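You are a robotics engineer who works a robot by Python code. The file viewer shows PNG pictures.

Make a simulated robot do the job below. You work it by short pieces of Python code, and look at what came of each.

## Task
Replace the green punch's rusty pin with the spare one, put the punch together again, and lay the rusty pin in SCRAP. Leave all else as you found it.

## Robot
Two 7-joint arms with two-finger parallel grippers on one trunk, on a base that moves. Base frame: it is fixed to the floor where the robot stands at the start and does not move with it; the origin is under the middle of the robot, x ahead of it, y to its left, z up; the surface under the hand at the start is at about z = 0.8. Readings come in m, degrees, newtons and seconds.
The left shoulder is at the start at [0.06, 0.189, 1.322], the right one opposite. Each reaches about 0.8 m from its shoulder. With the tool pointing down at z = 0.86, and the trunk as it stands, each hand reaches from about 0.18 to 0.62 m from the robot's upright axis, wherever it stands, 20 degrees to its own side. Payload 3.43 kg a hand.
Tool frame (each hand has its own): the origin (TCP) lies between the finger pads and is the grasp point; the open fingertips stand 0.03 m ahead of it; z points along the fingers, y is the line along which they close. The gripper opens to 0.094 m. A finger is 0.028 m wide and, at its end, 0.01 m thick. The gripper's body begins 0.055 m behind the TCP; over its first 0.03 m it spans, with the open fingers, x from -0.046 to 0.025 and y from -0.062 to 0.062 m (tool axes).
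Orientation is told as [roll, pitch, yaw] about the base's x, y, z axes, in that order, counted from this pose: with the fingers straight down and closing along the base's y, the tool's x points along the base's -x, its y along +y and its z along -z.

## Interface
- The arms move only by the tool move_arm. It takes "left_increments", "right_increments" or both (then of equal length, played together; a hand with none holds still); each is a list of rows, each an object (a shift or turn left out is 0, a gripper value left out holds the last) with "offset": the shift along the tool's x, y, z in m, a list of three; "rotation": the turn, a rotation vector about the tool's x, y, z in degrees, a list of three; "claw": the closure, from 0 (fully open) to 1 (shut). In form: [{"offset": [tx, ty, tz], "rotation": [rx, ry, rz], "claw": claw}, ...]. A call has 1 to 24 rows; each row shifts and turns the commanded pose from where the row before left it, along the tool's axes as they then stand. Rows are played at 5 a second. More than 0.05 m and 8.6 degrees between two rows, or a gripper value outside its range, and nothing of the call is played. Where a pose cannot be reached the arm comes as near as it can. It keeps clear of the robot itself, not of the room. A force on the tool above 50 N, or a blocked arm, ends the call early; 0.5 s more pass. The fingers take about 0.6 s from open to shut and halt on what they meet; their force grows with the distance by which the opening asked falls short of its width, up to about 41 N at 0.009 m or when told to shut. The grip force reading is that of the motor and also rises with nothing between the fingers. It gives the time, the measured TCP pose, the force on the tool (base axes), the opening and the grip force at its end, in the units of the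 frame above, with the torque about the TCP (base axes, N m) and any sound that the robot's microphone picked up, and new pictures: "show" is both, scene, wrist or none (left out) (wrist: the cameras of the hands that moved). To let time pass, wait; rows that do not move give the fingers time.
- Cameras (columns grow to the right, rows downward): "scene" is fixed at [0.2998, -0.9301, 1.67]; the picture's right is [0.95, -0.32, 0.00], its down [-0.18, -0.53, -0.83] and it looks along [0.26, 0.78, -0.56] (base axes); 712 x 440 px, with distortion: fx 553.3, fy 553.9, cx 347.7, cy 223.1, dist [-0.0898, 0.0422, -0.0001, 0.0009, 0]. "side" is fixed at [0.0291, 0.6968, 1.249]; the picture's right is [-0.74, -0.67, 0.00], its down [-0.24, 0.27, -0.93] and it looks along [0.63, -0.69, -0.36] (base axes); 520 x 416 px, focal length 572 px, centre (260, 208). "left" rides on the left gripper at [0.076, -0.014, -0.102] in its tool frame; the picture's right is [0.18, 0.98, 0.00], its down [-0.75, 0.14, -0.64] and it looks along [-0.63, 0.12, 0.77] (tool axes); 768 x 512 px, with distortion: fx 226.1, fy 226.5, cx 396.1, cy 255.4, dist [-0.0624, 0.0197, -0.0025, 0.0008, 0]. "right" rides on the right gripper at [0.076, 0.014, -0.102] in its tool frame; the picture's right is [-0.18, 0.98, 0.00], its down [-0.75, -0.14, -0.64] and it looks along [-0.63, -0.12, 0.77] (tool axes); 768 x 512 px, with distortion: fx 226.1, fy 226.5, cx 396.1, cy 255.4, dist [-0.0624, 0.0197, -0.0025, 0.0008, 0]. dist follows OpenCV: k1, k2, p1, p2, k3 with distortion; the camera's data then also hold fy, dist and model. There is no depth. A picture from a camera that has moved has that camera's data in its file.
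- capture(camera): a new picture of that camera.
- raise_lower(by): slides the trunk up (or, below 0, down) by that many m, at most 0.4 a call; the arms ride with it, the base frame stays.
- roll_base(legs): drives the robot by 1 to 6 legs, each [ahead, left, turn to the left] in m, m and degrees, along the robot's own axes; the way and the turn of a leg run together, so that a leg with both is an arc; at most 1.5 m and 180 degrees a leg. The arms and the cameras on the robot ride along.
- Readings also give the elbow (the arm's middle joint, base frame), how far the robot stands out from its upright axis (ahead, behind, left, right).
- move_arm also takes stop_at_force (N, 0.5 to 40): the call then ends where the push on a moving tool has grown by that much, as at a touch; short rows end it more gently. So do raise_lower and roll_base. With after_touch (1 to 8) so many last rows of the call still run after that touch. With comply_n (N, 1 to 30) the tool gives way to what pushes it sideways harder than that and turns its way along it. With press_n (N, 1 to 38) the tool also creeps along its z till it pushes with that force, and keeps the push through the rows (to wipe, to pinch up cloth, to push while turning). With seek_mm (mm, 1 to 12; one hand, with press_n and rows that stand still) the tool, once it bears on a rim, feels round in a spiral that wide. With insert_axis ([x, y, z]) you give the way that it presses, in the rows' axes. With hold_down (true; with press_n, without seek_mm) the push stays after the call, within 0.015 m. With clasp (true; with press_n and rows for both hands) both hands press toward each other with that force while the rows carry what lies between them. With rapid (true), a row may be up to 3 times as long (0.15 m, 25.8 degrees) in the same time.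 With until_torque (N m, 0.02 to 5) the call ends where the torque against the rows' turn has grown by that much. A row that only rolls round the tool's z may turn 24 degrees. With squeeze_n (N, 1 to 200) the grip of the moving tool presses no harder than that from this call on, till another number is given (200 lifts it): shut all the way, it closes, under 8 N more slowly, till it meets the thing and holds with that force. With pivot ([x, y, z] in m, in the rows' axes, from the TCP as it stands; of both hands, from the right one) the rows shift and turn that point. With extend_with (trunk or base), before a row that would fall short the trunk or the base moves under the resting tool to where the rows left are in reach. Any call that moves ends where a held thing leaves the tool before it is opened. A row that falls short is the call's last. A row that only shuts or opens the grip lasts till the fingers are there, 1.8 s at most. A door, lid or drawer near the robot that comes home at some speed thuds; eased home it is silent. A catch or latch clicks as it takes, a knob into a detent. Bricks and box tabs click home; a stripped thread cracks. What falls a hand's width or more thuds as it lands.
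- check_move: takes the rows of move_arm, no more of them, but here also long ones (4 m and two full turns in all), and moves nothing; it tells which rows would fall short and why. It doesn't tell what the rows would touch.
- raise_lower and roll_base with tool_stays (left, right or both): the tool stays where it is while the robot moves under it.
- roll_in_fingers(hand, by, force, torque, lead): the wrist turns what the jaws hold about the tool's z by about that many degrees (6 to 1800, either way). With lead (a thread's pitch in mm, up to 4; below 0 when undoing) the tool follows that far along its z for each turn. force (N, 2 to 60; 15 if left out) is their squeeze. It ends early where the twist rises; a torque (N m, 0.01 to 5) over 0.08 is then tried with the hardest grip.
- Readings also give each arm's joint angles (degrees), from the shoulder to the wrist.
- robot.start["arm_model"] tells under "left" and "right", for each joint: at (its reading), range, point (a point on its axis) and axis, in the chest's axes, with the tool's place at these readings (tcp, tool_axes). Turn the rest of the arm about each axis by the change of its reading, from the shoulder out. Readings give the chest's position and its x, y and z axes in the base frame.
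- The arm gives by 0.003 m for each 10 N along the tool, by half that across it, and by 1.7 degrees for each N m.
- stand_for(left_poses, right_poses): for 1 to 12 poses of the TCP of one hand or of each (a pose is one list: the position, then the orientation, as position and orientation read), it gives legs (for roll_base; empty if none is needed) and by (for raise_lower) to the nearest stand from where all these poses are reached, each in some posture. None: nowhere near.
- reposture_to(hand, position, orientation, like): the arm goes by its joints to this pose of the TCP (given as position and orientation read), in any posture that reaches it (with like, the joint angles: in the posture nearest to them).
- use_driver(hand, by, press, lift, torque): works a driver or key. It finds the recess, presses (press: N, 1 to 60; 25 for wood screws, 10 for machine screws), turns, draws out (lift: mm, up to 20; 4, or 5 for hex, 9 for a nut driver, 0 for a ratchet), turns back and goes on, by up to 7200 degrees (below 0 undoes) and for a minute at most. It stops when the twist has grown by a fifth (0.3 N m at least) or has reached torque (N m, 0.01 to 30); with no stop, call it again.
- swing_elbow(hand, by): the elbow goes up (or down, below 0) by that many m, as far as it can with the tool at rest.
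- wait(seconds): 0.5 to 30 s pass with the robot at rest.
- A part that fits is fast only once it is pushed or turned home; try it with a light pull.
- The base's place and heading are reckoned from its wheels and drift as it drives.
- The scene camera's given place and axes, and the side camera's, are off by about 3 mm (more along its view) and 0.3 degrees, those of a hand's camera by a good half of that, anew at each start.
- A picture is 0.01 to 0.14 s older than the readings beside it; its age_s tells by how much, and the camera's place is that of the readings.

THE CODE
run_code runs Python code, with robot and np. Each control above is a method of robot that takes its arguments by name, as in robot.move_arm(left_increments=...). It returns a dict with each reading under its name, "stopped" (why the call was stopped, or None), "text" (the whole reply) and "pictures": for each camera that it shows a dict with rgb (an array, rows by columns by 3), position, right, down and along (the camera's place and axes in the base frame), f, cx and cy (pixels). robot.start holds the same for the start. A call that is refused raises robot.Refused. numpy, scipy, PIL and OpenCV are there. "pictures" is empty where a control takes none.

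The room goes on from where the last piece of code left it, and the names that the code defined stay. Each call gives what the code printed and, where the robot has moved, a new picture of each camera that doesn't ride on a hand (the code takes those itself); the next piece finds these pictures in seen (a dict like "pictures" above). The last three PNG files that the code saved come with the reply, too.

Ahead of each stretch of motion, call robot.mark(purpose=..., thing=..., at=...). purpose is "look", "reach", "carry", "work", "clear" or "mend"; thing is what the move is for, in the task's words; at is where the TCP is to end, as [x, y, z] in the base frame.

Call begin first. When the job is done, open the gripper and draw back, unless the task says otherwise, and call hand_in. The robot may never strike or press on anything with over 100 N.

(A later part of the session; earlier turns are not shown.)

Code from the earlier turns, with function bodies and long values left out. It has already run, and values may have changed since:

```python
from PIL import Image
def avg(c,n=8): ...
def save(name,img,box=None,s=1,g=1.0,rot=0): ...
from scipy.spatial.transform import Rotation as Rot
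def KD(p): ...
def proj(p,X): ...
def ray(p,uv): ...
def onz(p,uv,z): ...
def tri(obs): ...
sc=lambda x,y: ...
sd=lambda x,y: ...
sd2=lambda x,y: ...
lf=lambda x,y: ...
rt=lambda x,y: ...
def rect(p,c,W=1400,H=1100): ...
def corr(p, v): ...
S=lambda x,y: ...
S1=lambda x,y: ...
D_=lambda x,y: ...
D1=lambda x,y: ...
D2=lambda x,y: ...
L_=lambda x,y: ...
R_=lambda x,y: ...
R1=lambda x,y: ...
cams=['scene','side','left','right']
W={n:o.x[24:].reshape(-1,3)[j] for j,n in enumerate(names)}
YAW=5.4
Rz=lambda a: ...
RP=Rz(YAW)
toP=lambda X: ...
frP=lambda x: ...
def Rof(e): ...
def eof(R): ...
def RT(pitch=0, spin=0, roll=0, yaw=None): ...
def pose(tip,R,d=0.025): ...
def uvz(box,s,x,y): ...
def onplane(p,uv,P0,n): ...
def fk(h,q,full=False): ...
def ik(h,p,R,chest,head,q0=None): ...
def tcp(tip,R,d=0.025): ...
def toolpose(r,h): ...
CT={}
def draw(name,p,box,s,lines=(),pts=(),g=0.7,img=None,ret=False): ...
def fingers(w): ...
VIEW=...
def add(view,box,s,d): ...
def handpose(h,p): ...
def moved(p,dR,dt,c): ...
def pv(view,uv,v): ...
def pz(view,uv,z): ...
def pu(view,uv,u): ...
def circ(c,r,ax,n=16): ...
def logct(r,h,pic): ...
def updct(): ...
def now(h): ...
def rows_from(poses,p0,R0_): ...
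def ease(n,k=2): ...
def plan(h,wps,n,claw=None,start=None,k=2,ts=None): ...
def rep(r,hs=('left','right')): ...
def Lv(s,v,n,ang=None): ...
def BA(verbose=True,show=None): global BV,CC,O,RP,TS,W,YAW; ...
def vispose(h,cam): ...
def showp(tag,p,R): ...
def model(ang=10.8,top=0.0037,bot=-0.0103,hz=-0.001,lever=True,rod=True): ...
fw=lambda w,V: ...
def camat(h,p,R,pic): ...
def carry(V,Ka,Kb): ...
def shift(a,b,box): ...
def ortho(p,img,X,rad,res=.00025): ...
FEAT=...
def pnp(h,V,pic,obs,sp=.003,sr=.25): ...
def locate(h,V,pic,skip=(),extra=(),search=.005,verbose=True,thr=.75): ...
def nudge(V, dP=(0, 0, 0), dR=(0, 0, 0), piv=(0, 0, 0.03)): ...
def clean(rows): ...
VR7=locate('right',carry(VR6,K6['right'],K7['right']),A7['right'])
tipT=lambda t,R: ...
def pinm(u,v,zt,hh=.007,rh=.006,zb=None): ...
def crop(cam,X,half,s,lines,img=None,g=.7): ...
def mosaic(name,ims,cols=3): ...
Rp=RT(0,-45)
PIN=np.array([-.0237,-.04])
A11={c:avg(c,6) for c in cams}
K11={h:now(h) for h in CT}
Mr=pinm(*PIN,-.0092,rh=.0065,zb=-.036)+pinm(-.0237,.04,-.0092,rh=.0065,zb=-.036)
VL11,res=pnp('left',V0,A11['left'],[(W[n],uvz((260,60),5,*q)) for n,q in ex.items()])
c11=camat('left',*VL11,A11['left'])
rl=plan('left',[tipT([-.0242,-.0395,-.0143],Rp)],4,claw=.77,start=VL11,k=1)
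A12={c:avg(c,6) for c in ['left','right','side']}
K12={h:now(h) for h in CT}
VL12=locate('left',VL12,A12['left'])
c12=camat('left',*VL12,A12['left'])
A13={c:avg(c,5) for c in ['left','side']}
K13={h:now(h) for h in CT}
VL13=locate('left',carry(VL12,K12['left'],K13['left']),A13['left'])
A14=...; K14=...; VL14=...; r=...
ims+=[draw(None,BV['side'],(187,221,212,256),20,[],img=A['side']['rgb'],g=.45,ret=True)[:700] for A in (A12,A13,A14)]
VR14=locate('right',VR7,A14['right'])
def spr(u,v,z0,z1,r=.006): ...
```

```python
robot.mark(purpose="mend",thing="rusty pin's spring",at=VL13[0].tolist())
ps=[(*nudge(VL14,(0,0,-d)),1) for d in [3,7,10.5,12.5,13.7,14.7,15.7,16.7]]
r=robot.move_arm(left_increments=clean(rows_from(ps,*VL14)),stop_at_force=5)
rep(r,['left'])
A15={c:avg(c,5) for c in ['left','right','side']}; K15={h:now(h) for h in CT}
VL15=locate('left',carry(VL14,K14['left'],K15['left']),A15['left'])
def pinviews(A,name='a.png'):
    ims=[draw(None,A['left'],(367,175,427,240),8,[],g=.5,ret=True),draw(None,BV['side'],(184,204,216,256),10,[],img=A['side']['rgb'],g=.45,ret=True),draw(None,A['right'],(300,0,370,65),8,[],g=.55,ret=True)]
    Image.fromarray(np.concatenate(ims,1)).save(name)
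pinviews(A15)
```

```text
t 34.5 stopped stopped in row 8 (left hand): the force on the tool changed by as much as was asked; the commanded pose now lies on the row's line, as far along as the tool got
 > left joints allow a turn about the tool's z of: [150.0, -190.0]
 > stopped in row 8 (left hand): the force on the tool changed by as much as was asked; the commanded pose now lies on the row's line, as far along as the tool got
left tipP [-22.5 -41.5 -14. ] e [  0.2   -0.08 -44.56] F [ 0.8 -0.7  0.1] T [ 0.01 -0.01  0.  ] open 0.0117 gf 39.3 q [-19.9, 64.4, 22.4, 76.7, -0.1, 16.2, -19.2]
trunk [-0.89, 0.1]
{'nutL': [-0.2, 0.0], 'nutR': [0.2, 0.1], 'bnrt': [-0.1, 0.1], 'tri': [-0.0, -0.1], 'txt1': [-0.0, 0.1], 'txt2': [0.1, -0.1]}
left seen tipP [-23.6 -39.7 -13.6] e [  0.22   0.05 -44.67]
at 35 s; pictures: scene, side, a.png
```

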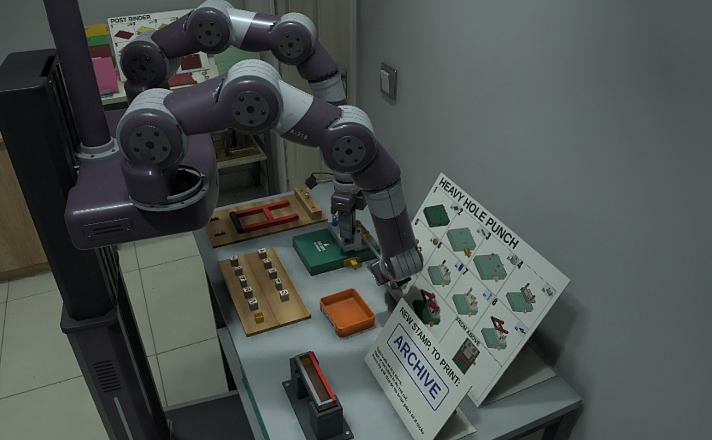

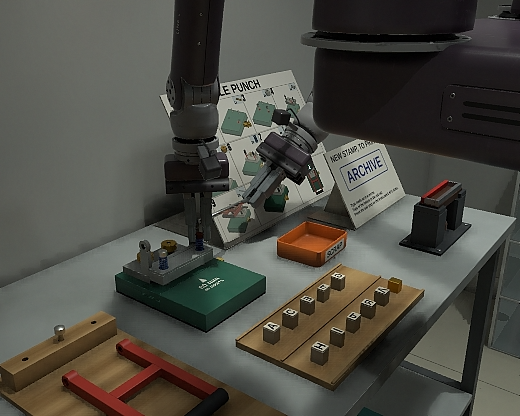

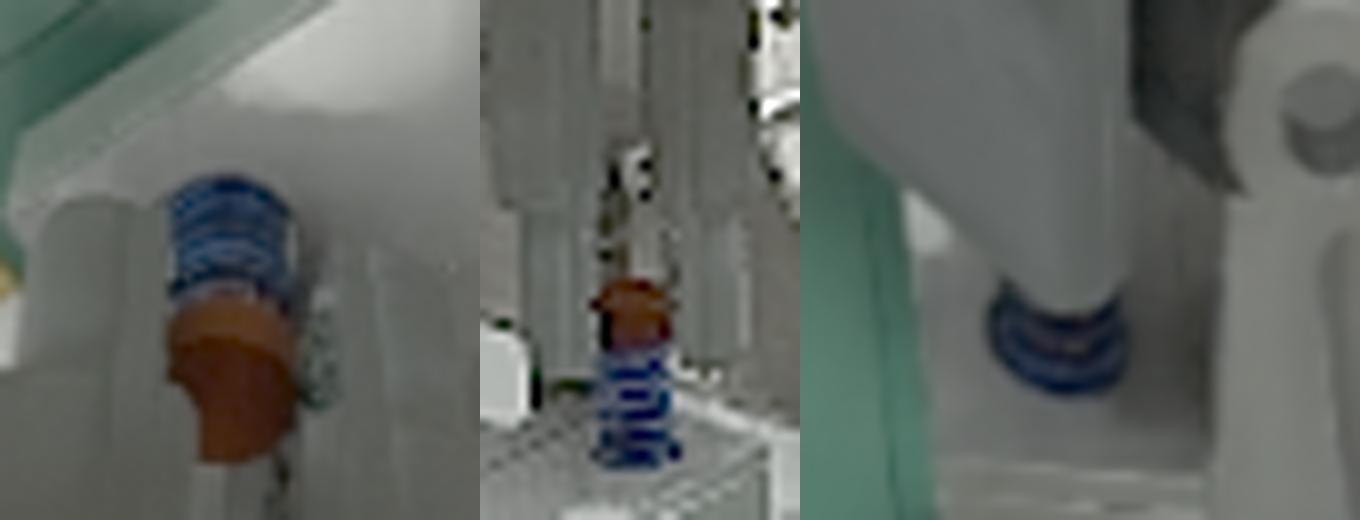

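```python
t1=nudge(VL15,(-.3,0,2.2))
ps=[(*VL15,.8),(*t1,.8),(*t1,.8),(*t1,.8),(*t1,.9),(*t1,.9)]
r=robot.move_arm(left_increments=clean(rows_from(ps,*VL15)))
rep(r,['left'])
A16={c:avg(c,5) for c in ['left','right','side']}; K16={h:now(h) for h in CT}
VL16=locate('left',carry(VL15,K15['left'],K16['left']),A16['left'])
pinviews(A16,'a.png')
if r['left_opening']>0.0108:
    robot.mark(purpose="work",thing="rusty pin",at=(VL16[0]+[0,0,.05]).tolist())
    ps=[(*nudge(VL16,(0,0,d)),None) for d in [2,6,9]]
    r=robot.move_arm(left_increments=clean(rows_from(ps,*VL16)),stop_at_force=10)
    rep(r,['left'])
    A17={c:avg(c,5) for c in ['left','right','side']}; K17={h:now(h) for h in CT}
    VL17=locate('left',carry(VL16,K16['left'],K17['left']),A17['left'])
    pinviews(A17,'b.png')
```

```text
t 36.3 stopped None
 > left_mean force: [0.29, 0.58, -0.01]
 > right_mean force: [-0.16, 0.01, -0.25]
 > left joints allow a turn about the tool's z of: [150.0, -190.0]
left tipP [-23.8 -42.4 -12.6] e [ -0.13   0.09 -44.65] F [0.4 0.6 0.2] T [ 0.06 -0.01  0.  ] open 0.0122 gf 10.5 q [-19.8, 64.0, 22.5, 77.0, 0.6, 16.5, -19.9]
trunk [-0.89, 0.1]
{'nutL': [0.1, 0.0], 'bnrt': [0.0, -0.1], 'tri': [-0.1, -0.1], 'txt1': [-0.1, 0.1], 'txt2': [0.1, -0.0]}
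left seen tipP [-24.4 -39.5 -11.2] e [ -0.07   0.19 -44.75]
t 37.3 stopped None
 > left joints allow a turn about the tool's z of: [150.0, -190.0]
left tipP [-23.6 -42.2  -1.9] e [ -0.03  -0.01 -44.66] F [ 0.4  1.4 -0.5] T [0.01 0.03 0.  ] open 0.0122 gf 10.3 q [-19.9, 62.3, 22.5, 78.2, 0.8, 16.9, -20.0]
trunk [-0.89, 0.1]
{'nutL': [-0.2, 0.1], 'nutR': [0.1, 0.1], 'bnrt': [0.1, -0.1], 'bflt': [2.1, -1.2], 'tri': [-0.1, 0.2], 'txt1': [-0.0, 0.0], 'txt2': [0.0, -0.1]}
left seen tipP [-24.4 -40.4  -1.7] e [  0.08   0.09 -44.63]
at 37 s; pictures: scene, side, a.png, b.png
```

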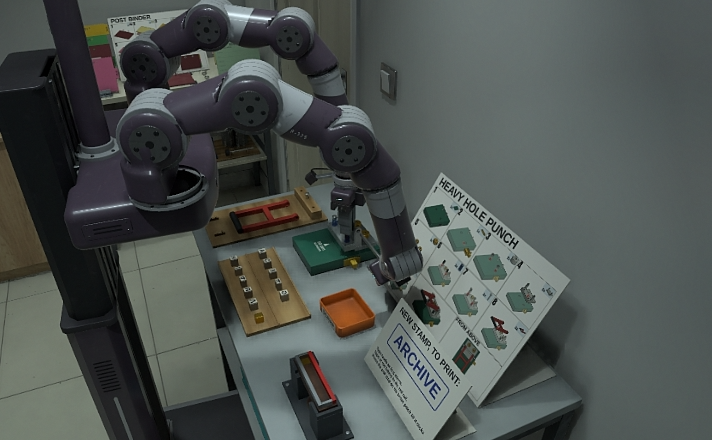

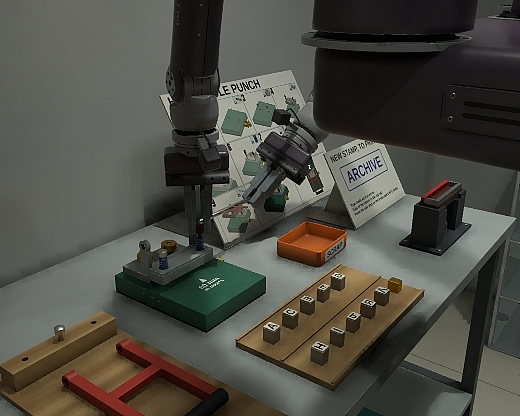

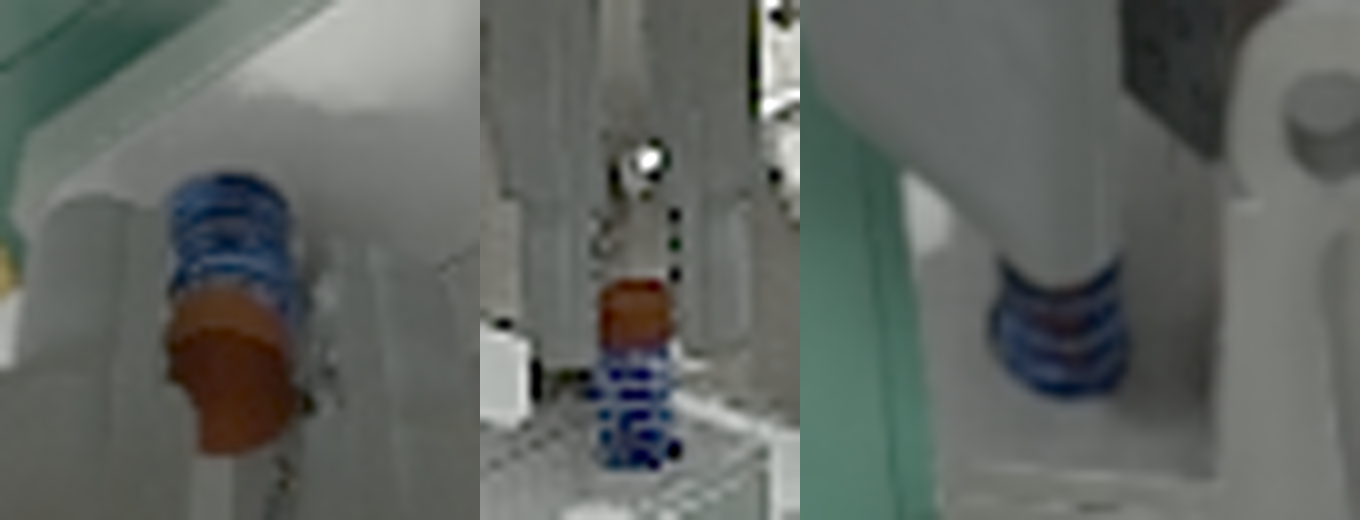

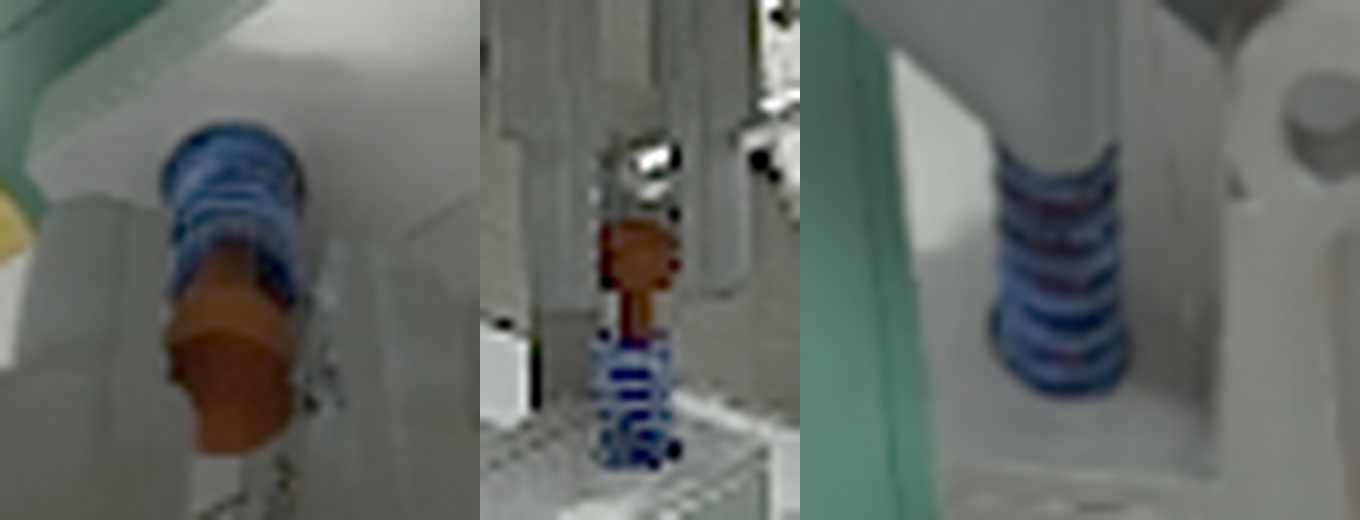

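```python
ps=[(*nudge(VL17,(0,.6,d)),None) for d in [4,11,19,27,34,38]]
r=robot.move_arm(left_increments=clean(rows_from(ps,*VL17)))
rep(r)
A18={c:avg(c,6) for c in cams}; K18={h:now(h) for h in CT}
VL18=locate('left',carry(VL17,K17['left'],K18['left']),A18['left'])
ims=[draw(None,A18['left'],(367,150,437,240),10,[],g=.5,ret=True),draw(None,BV['side'],(180,195,220,255),15,[],img=A18['side']['rgb'],g=.45,ret=True)]
Image.fromarray(np.concatenate(ims,1)).save('a.png')
save('b.png',A18['right']['rgb'],(280,0,400,80),s=9,g=.6)
save('c.png',A18['scene']['rgb'],(325,200,375,255),s=18,g=.5)
```

```text
t 38.7 stopped None
 > left joints allow a turn about the tool's z of: [150.0, -190.0]
left tipP [-22.8 -39.8  35.3] e [ -0.05  -0.08 -44.52] F [-0.9 -1.  -1.1] T [0.03 0.02 0.  ] open 0.0122 gf 9.5 q [-19.7, 55.6, 22.7, 83.0, 0.8, 18.6, -20.2]
right tipP [   2.9 -199.6  -10.6] e [ 27.5   41.81 -71.29] F [ 0.4  0.4 -0.3] T [-0.04  0.01  0.  ] open 0.0071 gf 40.7 q [13.4, 72.8, 33.1, 58.9, 77.3, 50.1, -7.5]
trunk [-0.89, 0.1]
{'nutL': [0.0, 0.1], 'nutR': [0.1, -0.1], 'bnrt': [0.2, -0.0], 'bflt': [-0.2, 0.0], 'G': [-0.1, 0.0], 'tri': [0.0, 0.0], 'txt1': [-0.1, 0.1], 'txt2': [-0.0, -0.2]}
left seen tipP [-24.3 -39.3  36.3] e [ -0.15   0.05 -44.7 ]
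at 39 s; pictures: scene, side, a.png, b.png, c.png
```

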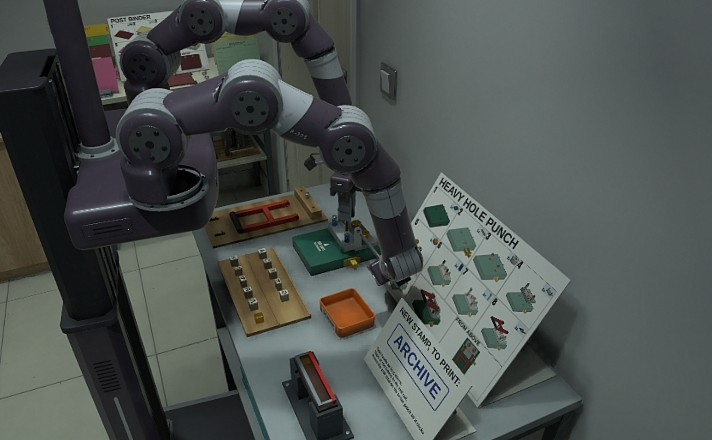

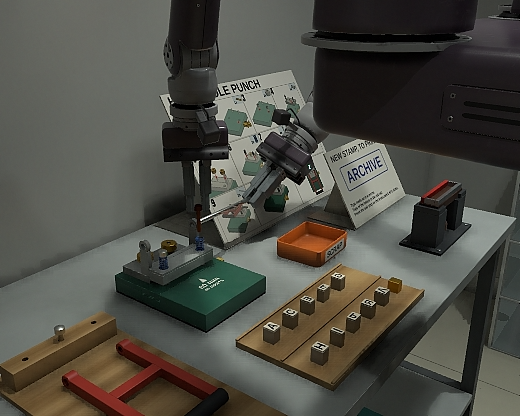

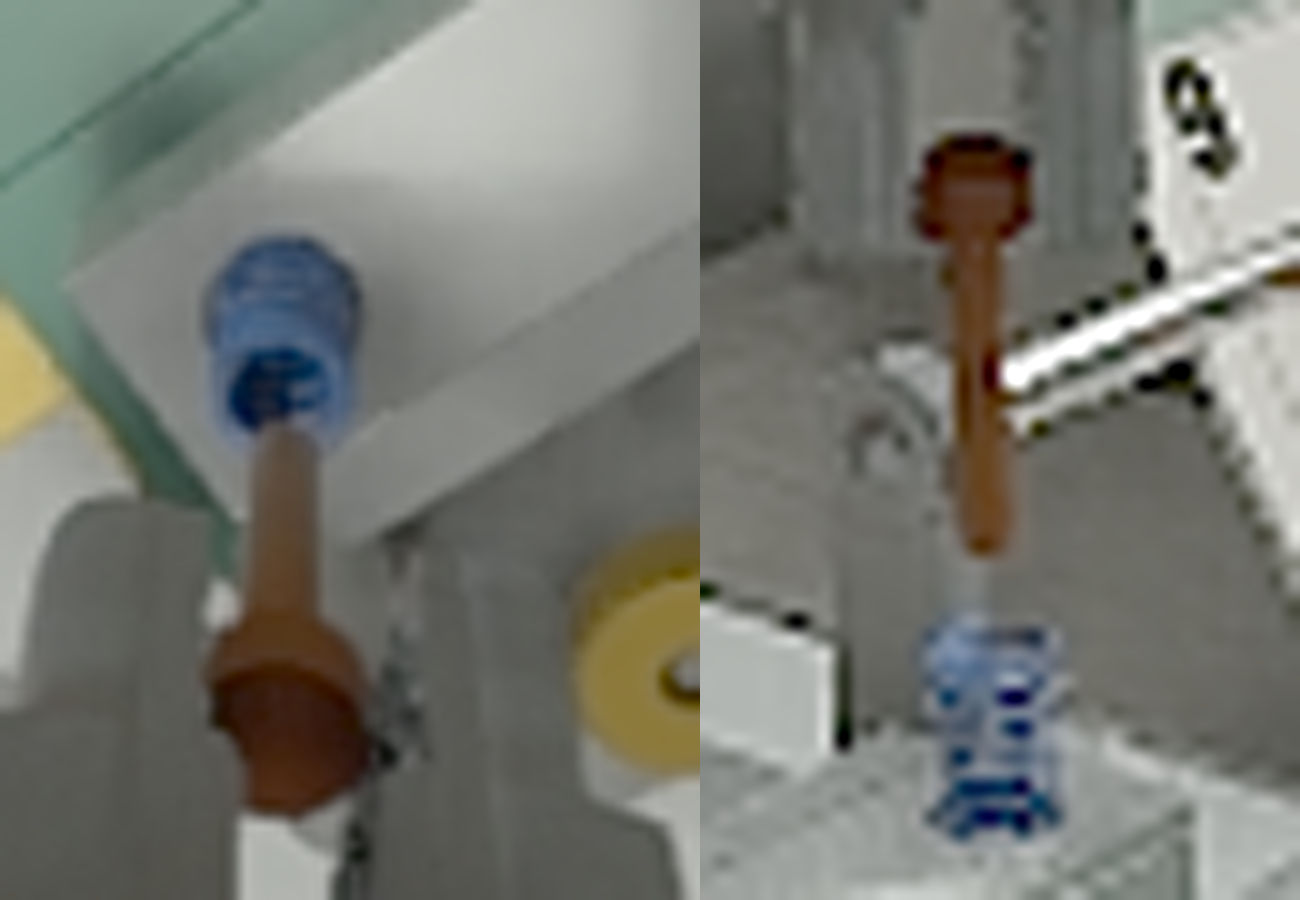

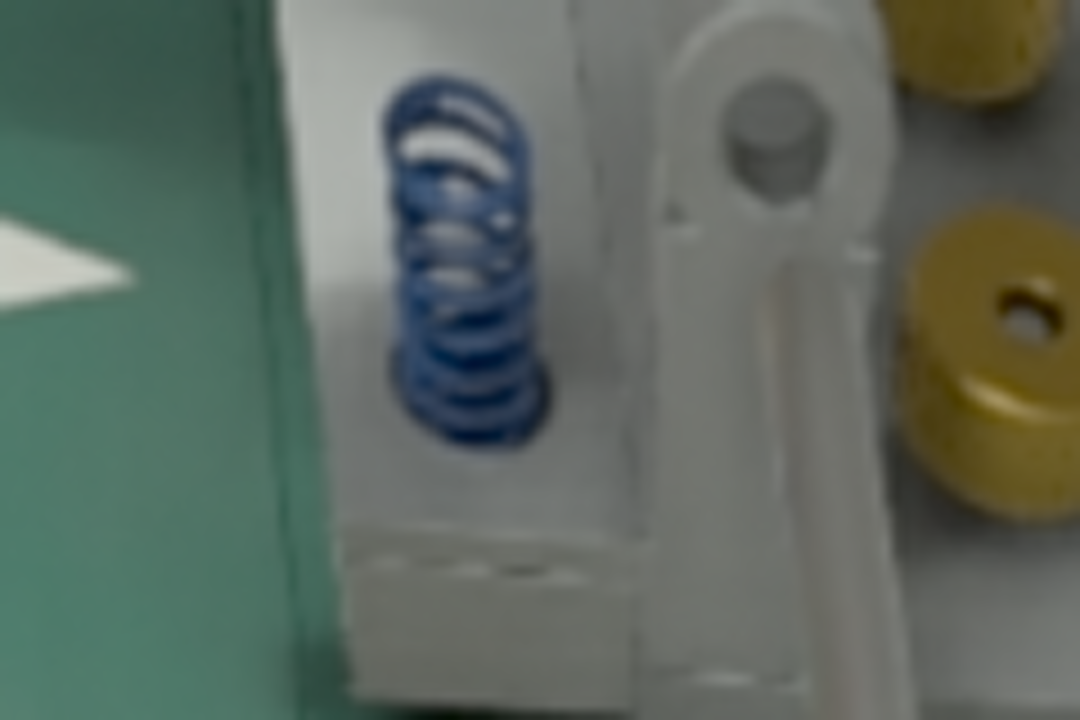

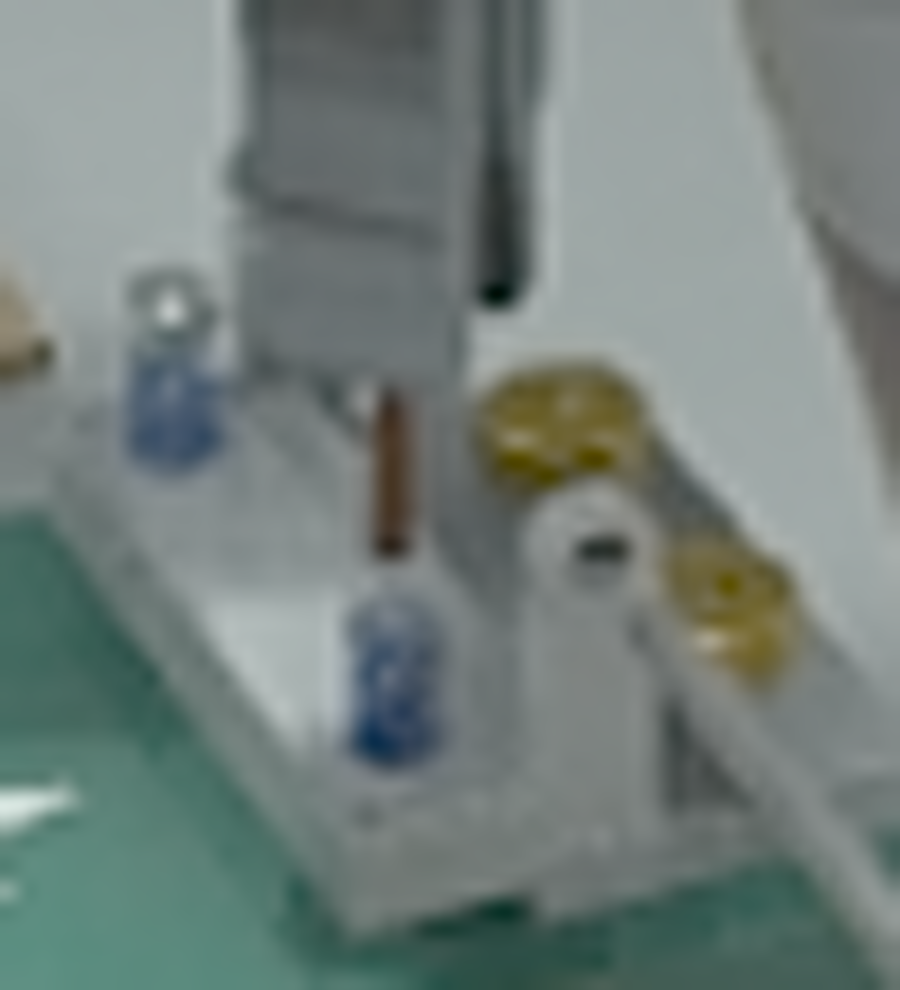

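```python
Rs=lambda a:RT(a,0,0,yaw=YAW-45)
print(eof(RP.T@Rs(0)),(RP.T@Rs(40))[:,2])
ptip=lambda t,R:(frP(t)-R[:,2]*.07,R)
fin=ptip([-.103,-.249,-.078],Rs(40))
rl=plan('left',[tipT([-.07,-.085,.038],Rs(8)),tipT([-.118,-.205,-.003],Rs(32)),fin],11,start=VL18)
ck=robot.check_move(left_increments=clean(rl)); print(ck['text'])
if 'every row' in ck['text']:
    robot.mark(purpose="carry",thing="rusty pin",at=(fin[0]-[0,0,.007]).tolist())
    r=robot.move_arm(left_increments=clean(rl))
    rep(r)
    A19={c:avg(c,4) for c in cams}; K19={h:now(h) for h in CT}
    VL19=carry(VL18,K18['left'],K19['left']); showp('read',*VL19); print('pin tip',toP(VL19[0]+VL19[1][:,2]*.07))
    save('a.png',A19['left']['rgb'],(200,30,600,300),s=3,g=.7)
    save('b.png',A19['side']['rgb'],(180,120,420,320),s=5,g=.6)
```

```text
[  0.   0. -45.] [ 0.4545 -0.4545 -0.766 ]
left rows 11 max step 0.0299 4.91
every row is in reach
t 41.6 stopped None
 > left joints allow a turn about the tool's z of: [170.0, -90.0]
left tipP [-121.5 -232.3  -47.6] e [  0.2  -40.07 -44.98] F [ 0.4 -0.2  0.1] T [-0.01 -0.02 -0.02] open 0.0122 gf 9.5 q [-51.9, 52.5, 82.3, 31.6, 17.8, -27.1, -6.5]
right tipP [   2.7 -199.7  -10.5] e [ 27.51  41.82 -71.29] F [-0.2  0.5 -1. ] T [-0.04  0.01  0.01] open 0.0071 gf 40.5 q [13.3, 72.2, 33.2, 59.2, 77.3, 50.1, -7.3]
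trunk [-0.89, 0.1]
read tipP [-123.8 -231.5  -46.3] e [  0.07 -39.94 -45.08]
pin tip [-0.1057 -0.2496 -0.077 ]
at 42 s; pictures: scene, side, a.png, b.png
```

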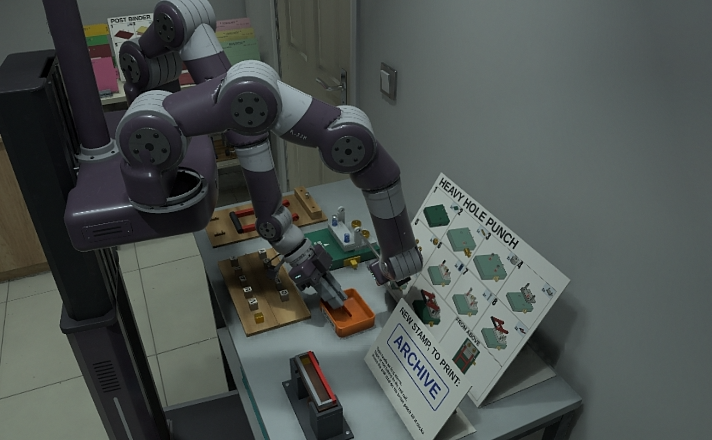

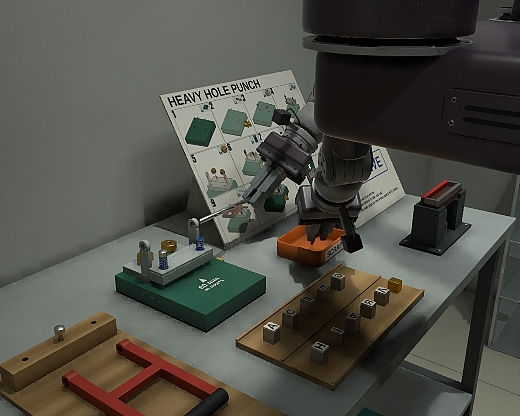

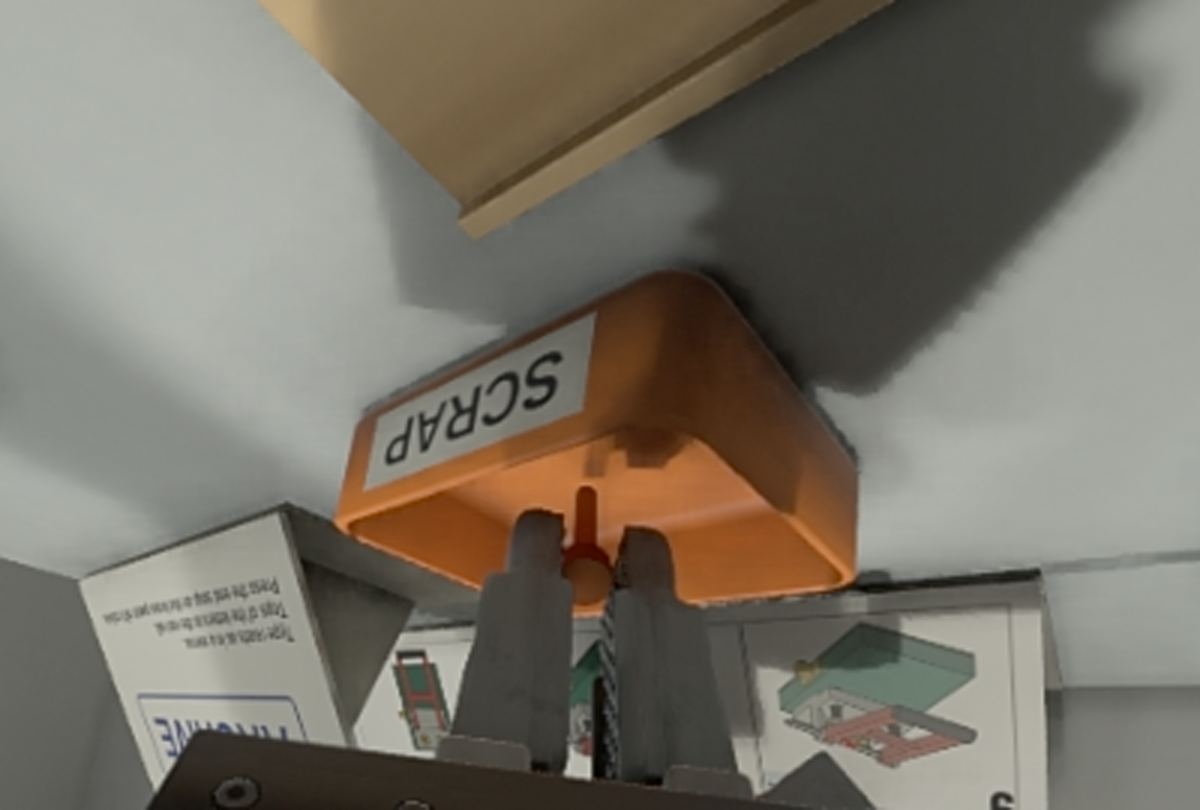

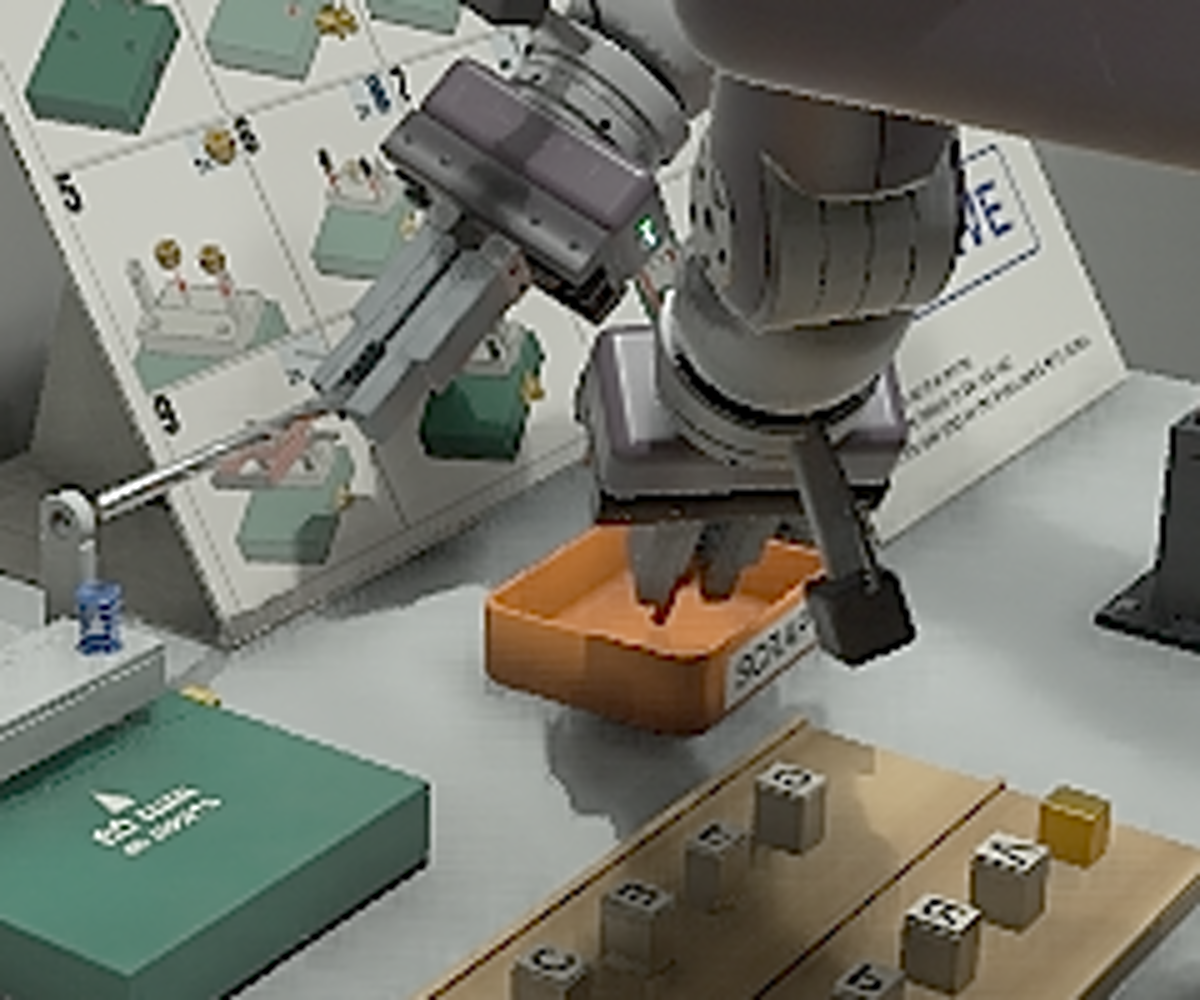

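```python
ps=[(*nudge(VL19,d),None) for d in [(3,-1,-3),(6,-2,-6.5),(7,-2.5,-10),(7,-2.5,-13)]]
r=robot.move_arm(left_increments=clean(rows_from(ps,*VL19)),stop_at_force=3)
rep(r,['left'])
robot.mark(purpose="clear",thing="rusty pin",at=r['left_position'])
r=robot.move_arm(left_increments=[{'claw':.84},{'claw':.78}])
rep(r,['left'])
A20={c:avg(c,4) for c in cams}; K20={h:now(h) for h in CT}
VL20=carry(VL19,K19['left'],K20['left']); showp('read',*VL20)
save('a.png',A20['scene']['rgb'],(290,255,400,350),s=10,g=.7)
```

```text
t 42.9 stopped None
 > left joints allow a turn about the tool's z of: [170.0, -10.0]
left tipP [-112.8 -234.   -61.9] e [  0.25 -40.2  -45.12] F [0.1 0.1 0. ] T [ 0.04 -0.   -0.01] open 0.0122 gf 10.0 q [-50.6, 58.1, 77.1, 31.7, 15.6, -27.5, -5.5]
trunk [-0.89, 0.1]
t 43.5 stopped None
 > left_mean force: [0.25, 0.03, 0.07]
 > right_mean force: [0.16, -0.2, -0.02]
 > left joints allow a turn about the tool's z of: [170.0, -10.0]
left tipP [-113.2 -234.5  -61.1] e [  0.17 -39.99 -45.02] F [-0.5 -0.3  0.1] T [0.   0.01 0.  ] open 0.0208 gf 0.1 q [-50.7, 58.1, 76.9, 31.7, 15.9, -27.2, -5.7]
trunk [-0.89, 0.1]
read tipP [-115.6 -233.6  -59.8] e [  0.04 -39.86 -45.11]
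at 43 s; pictures: scene, side, a.png
```

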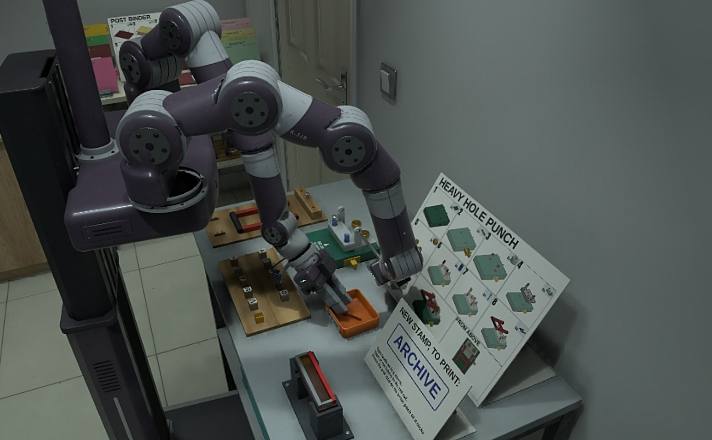

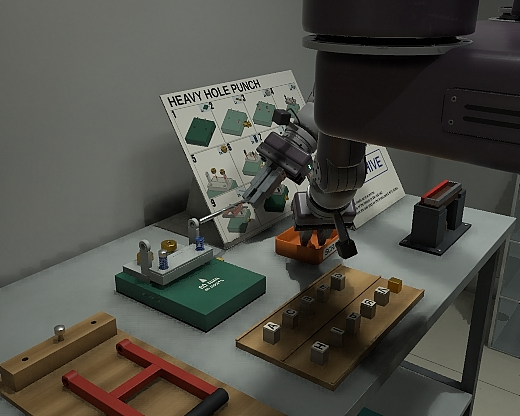

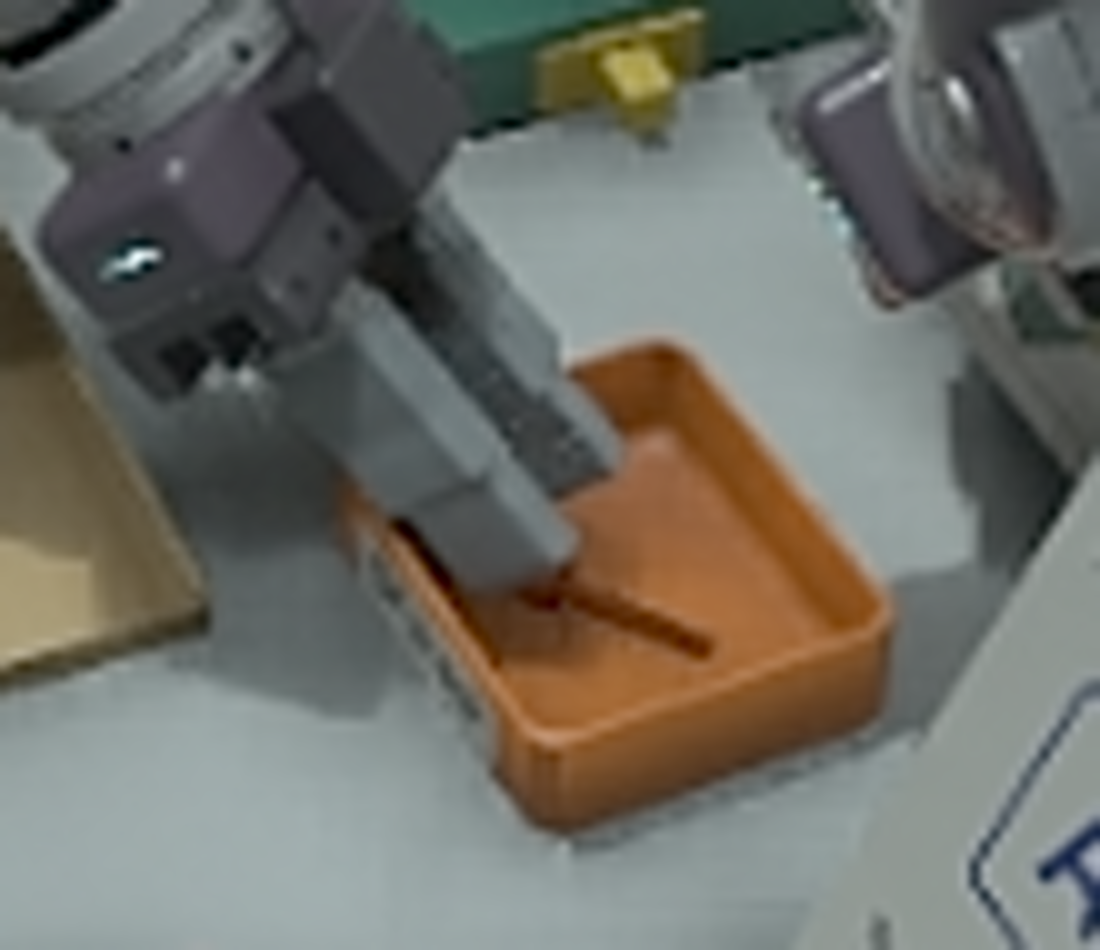

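```python
SP=np.array([-.031,.227])
rl=plan('left',[tipT([-.125,-.212,-.015],Rs(35)),tipT([-.105,-.05,.025],Rs(15)),tipT([-.055,.17,.018],Rs(2)),tipT([*SP,-.022],Rp)],17,claw=.75,start=VL20,ts=[0,.13,.47,.84,1])
ck=robot.check_move(left_increments=clean(rl)); print(ck['text'])
for q in rl[:4]: q['claw']=.78
if 'every row' in ck['text']:
    robot.mark(purpose="reach",thing="spare pin",at=tipT([*SP,-.0425],Rp)[0].tolist())
    r=robot.move_arm(left_increments=clean(rl))
    rep(r)
    A21={c:avg(c,6) for c in cams}; K21={h:now(h) for h in CT}
    VL21=carry(VL20,K20['left'],K21['left']); showp('read',*VL21)
    VL21=locate('left',VL21,A21['left'],search=.007)
    Ms=pinm(*SP,-.0395,hh=.0066,rh=.00625,zb=-.057)
    draw('a.png',camat('left',*VL21,A21['left']),(130,20,630,330),3,Ms,[W[n] for n in FEAT])
    draw('b.png',BV['side'],(30,295,90,350),18,Ms+fw(r['left_opening'],VL21),img=A21['side']['rgb'],g=.55)
```

```text
left rows 17 max step 0.0439 3.92
left hand would fall short: row 16, 17 (row 16: joint 5 at its end (1 is at the shoulder); short by 0.008 m and 0.0 degrees; another posture of the arm reaches the last pose; with extend_with the robot looks for a place from which the rows are in reach)
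at 43 s; pictures: scene, side
```

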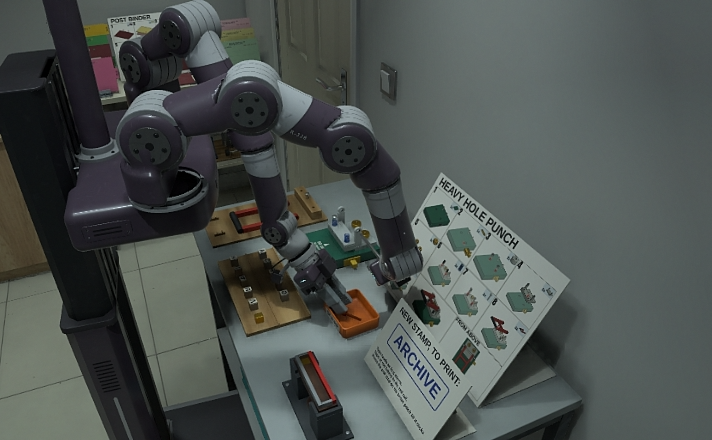

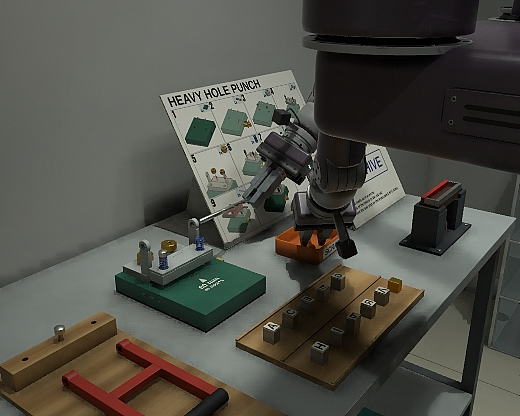

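```python
SH=np.array([0.2085+0.058,0.106+0.188])
def Rin(t,a):
    d=frP(t)[:2]-SH; d/=np.linalg.norm(d); ax=np.array([d[1],-d[0],0])
    return Rot.from_rotvec(ax*np.radians(a)).as_matrix()@Rp
wp=[([-.125,-.212,-.015],32),([-.118,-.16,.015],17),([-.106,-.085,.027],0),([-.055,.17,.018],0),([*SP,-.022],0)]
print((RP.T@Rin(*wp[0]))[:,2])
rl=plan('left',[tipT(t,Rin(t,a)) for t,a in wp],18,claw=.75,start=VL20,ts=[0,.13,.29,.47,.86,1])
for q in rl[:4]: q['claw']=.78
ck=robot.check_move(left_increments=clean(rl)); print(ck['text'])
if 'every row' in ck['text']:
    robot.mark(purpose="reach",thing="spare pin",at=tipT([*SP,-.0425],Rp)[0].tolist())
    r=robot.move_arm(left_increments=clean(rl))
    rep(r)
    A21={c:avg(c,6) for c in cams}; K21={h:now(h) for h in CT}
    VL21=carry(VL20,K20['left'],K21['left']); showp('read',*VL21)
    VL21=locate('left',VL21,A21['left'],search=.007)
    Ms=pinm(*SP,-.0395,hh=.0066,rh=.00625,zb=-.057)
    draw('a.png',camat('left',*VL21,A21['left']),(130,20,630,330),3,Ms,[W[n] for n in FEAT])
    draw('b.png',BV['side'],(30,295,90,350),18,Ms+fw(r['left_opening'],VL21),img=A21['side']['rgb'],g=.55)
```

```text
[ 0.3267 -0.4172 -0.848 ]
left rows 18 max step 0.047 5.92
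left hand would fall short: row 8 (row 8: the arm can't take that pose from this posture; short by 0.005 m and 1.0 degrees; another posture of the arm reaches the last pose; with extend_with the robot looks for a place from which the rows are in reach)
at 43 s; pictures: scene, side
```

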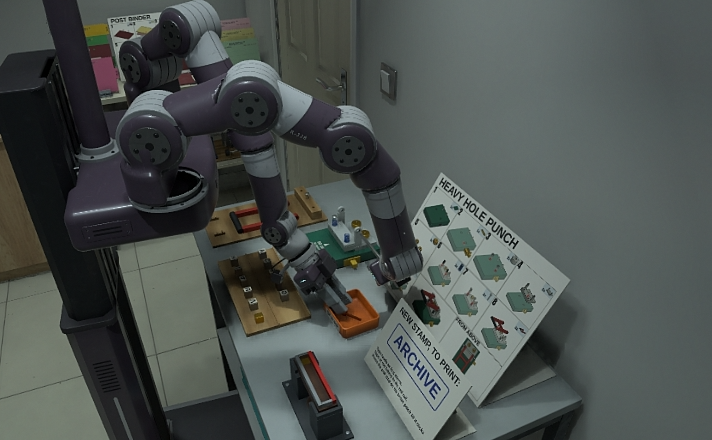

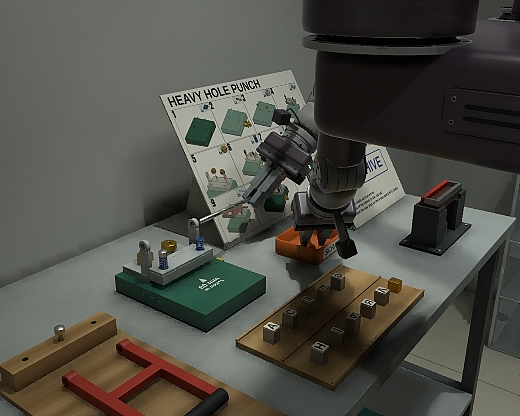

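```python
cands={}
cands['a']=plan('left',[tipT(t,Rin(t,a)) for t,a in [([-.122,-.212,-.012],31),([-.10,-.15,.025],17),([-.07,-.07,.04],0),([-.035,.15,.035],0),([*SP,-.022],0)]],19,claw=.75,start=VL20,ts=[0,.13,.3,.48,.84,1])
cands['b']=plan('left',[tipT([-.118,-.205,-.003],Rs(32)),tipT([-.07,-.085,.038],Rs(8)),tipT([-.05,-.01,.042],Rp),tipT([-.033,.16,.032],Rp),tipT([*SP,-.022],Rp)],19,claw=.75,start=VL20,ts=[0,.14,.44,.58,.85,1])
cands['c']=plan('left',[tipT(t,Rin(t,a)) for t,a in [([-.125,-.212,-.015],35),([-.11,-.08,.02],22),([-.09,.05,.025],14),([-.055,.18,.015],5),([*SP,-.022],0)]],18,claw=.75,start=VL20,ts=[0,.13,.38,.61,.85,1])
for k,v in cands.items(): print(k,robot.check_move(left_increments=clean(v))['text'])
```

```text
left rows 19 max step 0.0395 5.56
left rows 19 max step 0.0396 4.71
left rows 18 max step 0.0377 3.71
a left hand would fall short: row 8, 9 (row 8: the arm can't take that pose from this posture; short by 0.005 m and 1.0 degrees; another posture of the arm reaches the last pose; with extend_with the robot looks for a place from which the rows are in reach)
b every row is in reach
c left hand would fall short: row 17 (row 17: the arm can't take that pose from this posture; short by 0.017 m and 1.0 degrees; another posture of the arm reaches the last pose; with extend_with the robot looks for a place from which the rows are in reach)
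at 43 s; pictures: scene, side
```

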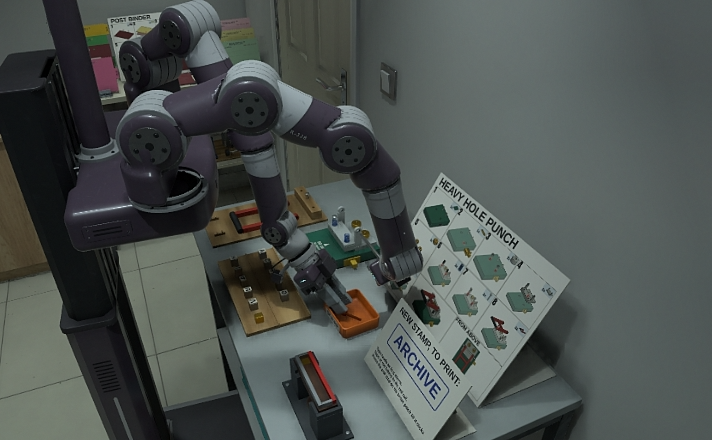

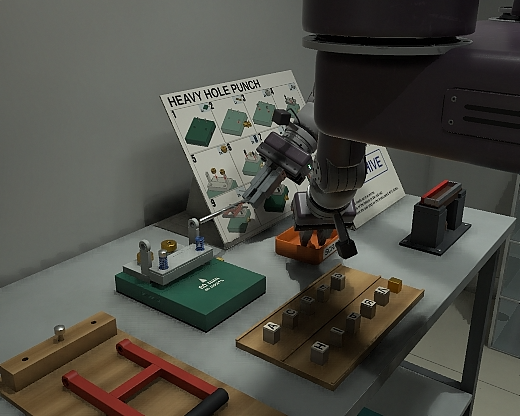

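```python
rl=cands['b']
for q in rl[:4]: q['claw']=.78
for q in rl[4:]: q['claw']=.74
robot.mark(purpose="reach",thing="spare pin",at=tipT([*SP,-.0425],Rp)[0].tolist())
r=robot.move_arm(left_increments=clean(rl))
rep(r)
A21={c:avg(c,6) for c in cams}; K21={h:now(h) for h in CT}
VL21=carry(VL20,K20['left'],K21['left']); showp('read',*VL21)
VL21r=VL21
try: VL21=locate('left',VL21,A21['left'],search=.007)
except Exception as e: print('no features',e)
Ms=pinm(*SP,-.0395,hh=.0066,rh=.00625,zb=-.057)
draw('a.png',camat('left',*VL21,A21['left']),(130,20,630,330),3,Ms,[W[n] for n in FEAT])
draw('b.png',BV['side'],(30,295,90,350),18,Ms+fw(r['left_opening'],VL21),img=A21['side']['rgb'],g=.55)
```

```text
t 48.2 stopped None
 > left joints allow a turn about the tool's z of: [110.0, -230.0]
left tipP [-29.1 225.9 -24.8] e [ -0.03  -0.14 -44.8 ] F [-0.8 -0.   0.2] T [0.   0.03 0.05] open 0.0246 gf 0.0 q [19.2, 44.0, 71.3, 41.5, 0.4, 23.2, -58.8]
right tipP [   2.  -200.3   -9.6] e [ 27.42  41.67 -71.3 ] F [ 0.1 -1.2  0.4] T [-0.04 -0.02 -0.02] open 0.0071 gf 40.5 q [13.4, 73.3, 32.9, 58.4, 77.3, 50.1, -7.4]
trunk [-0.89, 0.1]
read tipP [-30.  226.5 -23.6] e [ -0.13  -0.01 -44.97]
{'bnrt': [-0.7, 0.5], 'holeL': [-0.1, -0.0], 'rackNLt': [0.1, 0.0], 'rackNRt': [-2.7, 1.6], 'tri': [0.3, -0.2], 'txt1': [0.1, -0.2], 'txt2': [0.2, -0.2]}
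left seen tipP [-29.8 226.6 -24.6] e [ -0.24   0.11 -45.08]
at 48 s; pictures: scene, side, a.png, b.png
```

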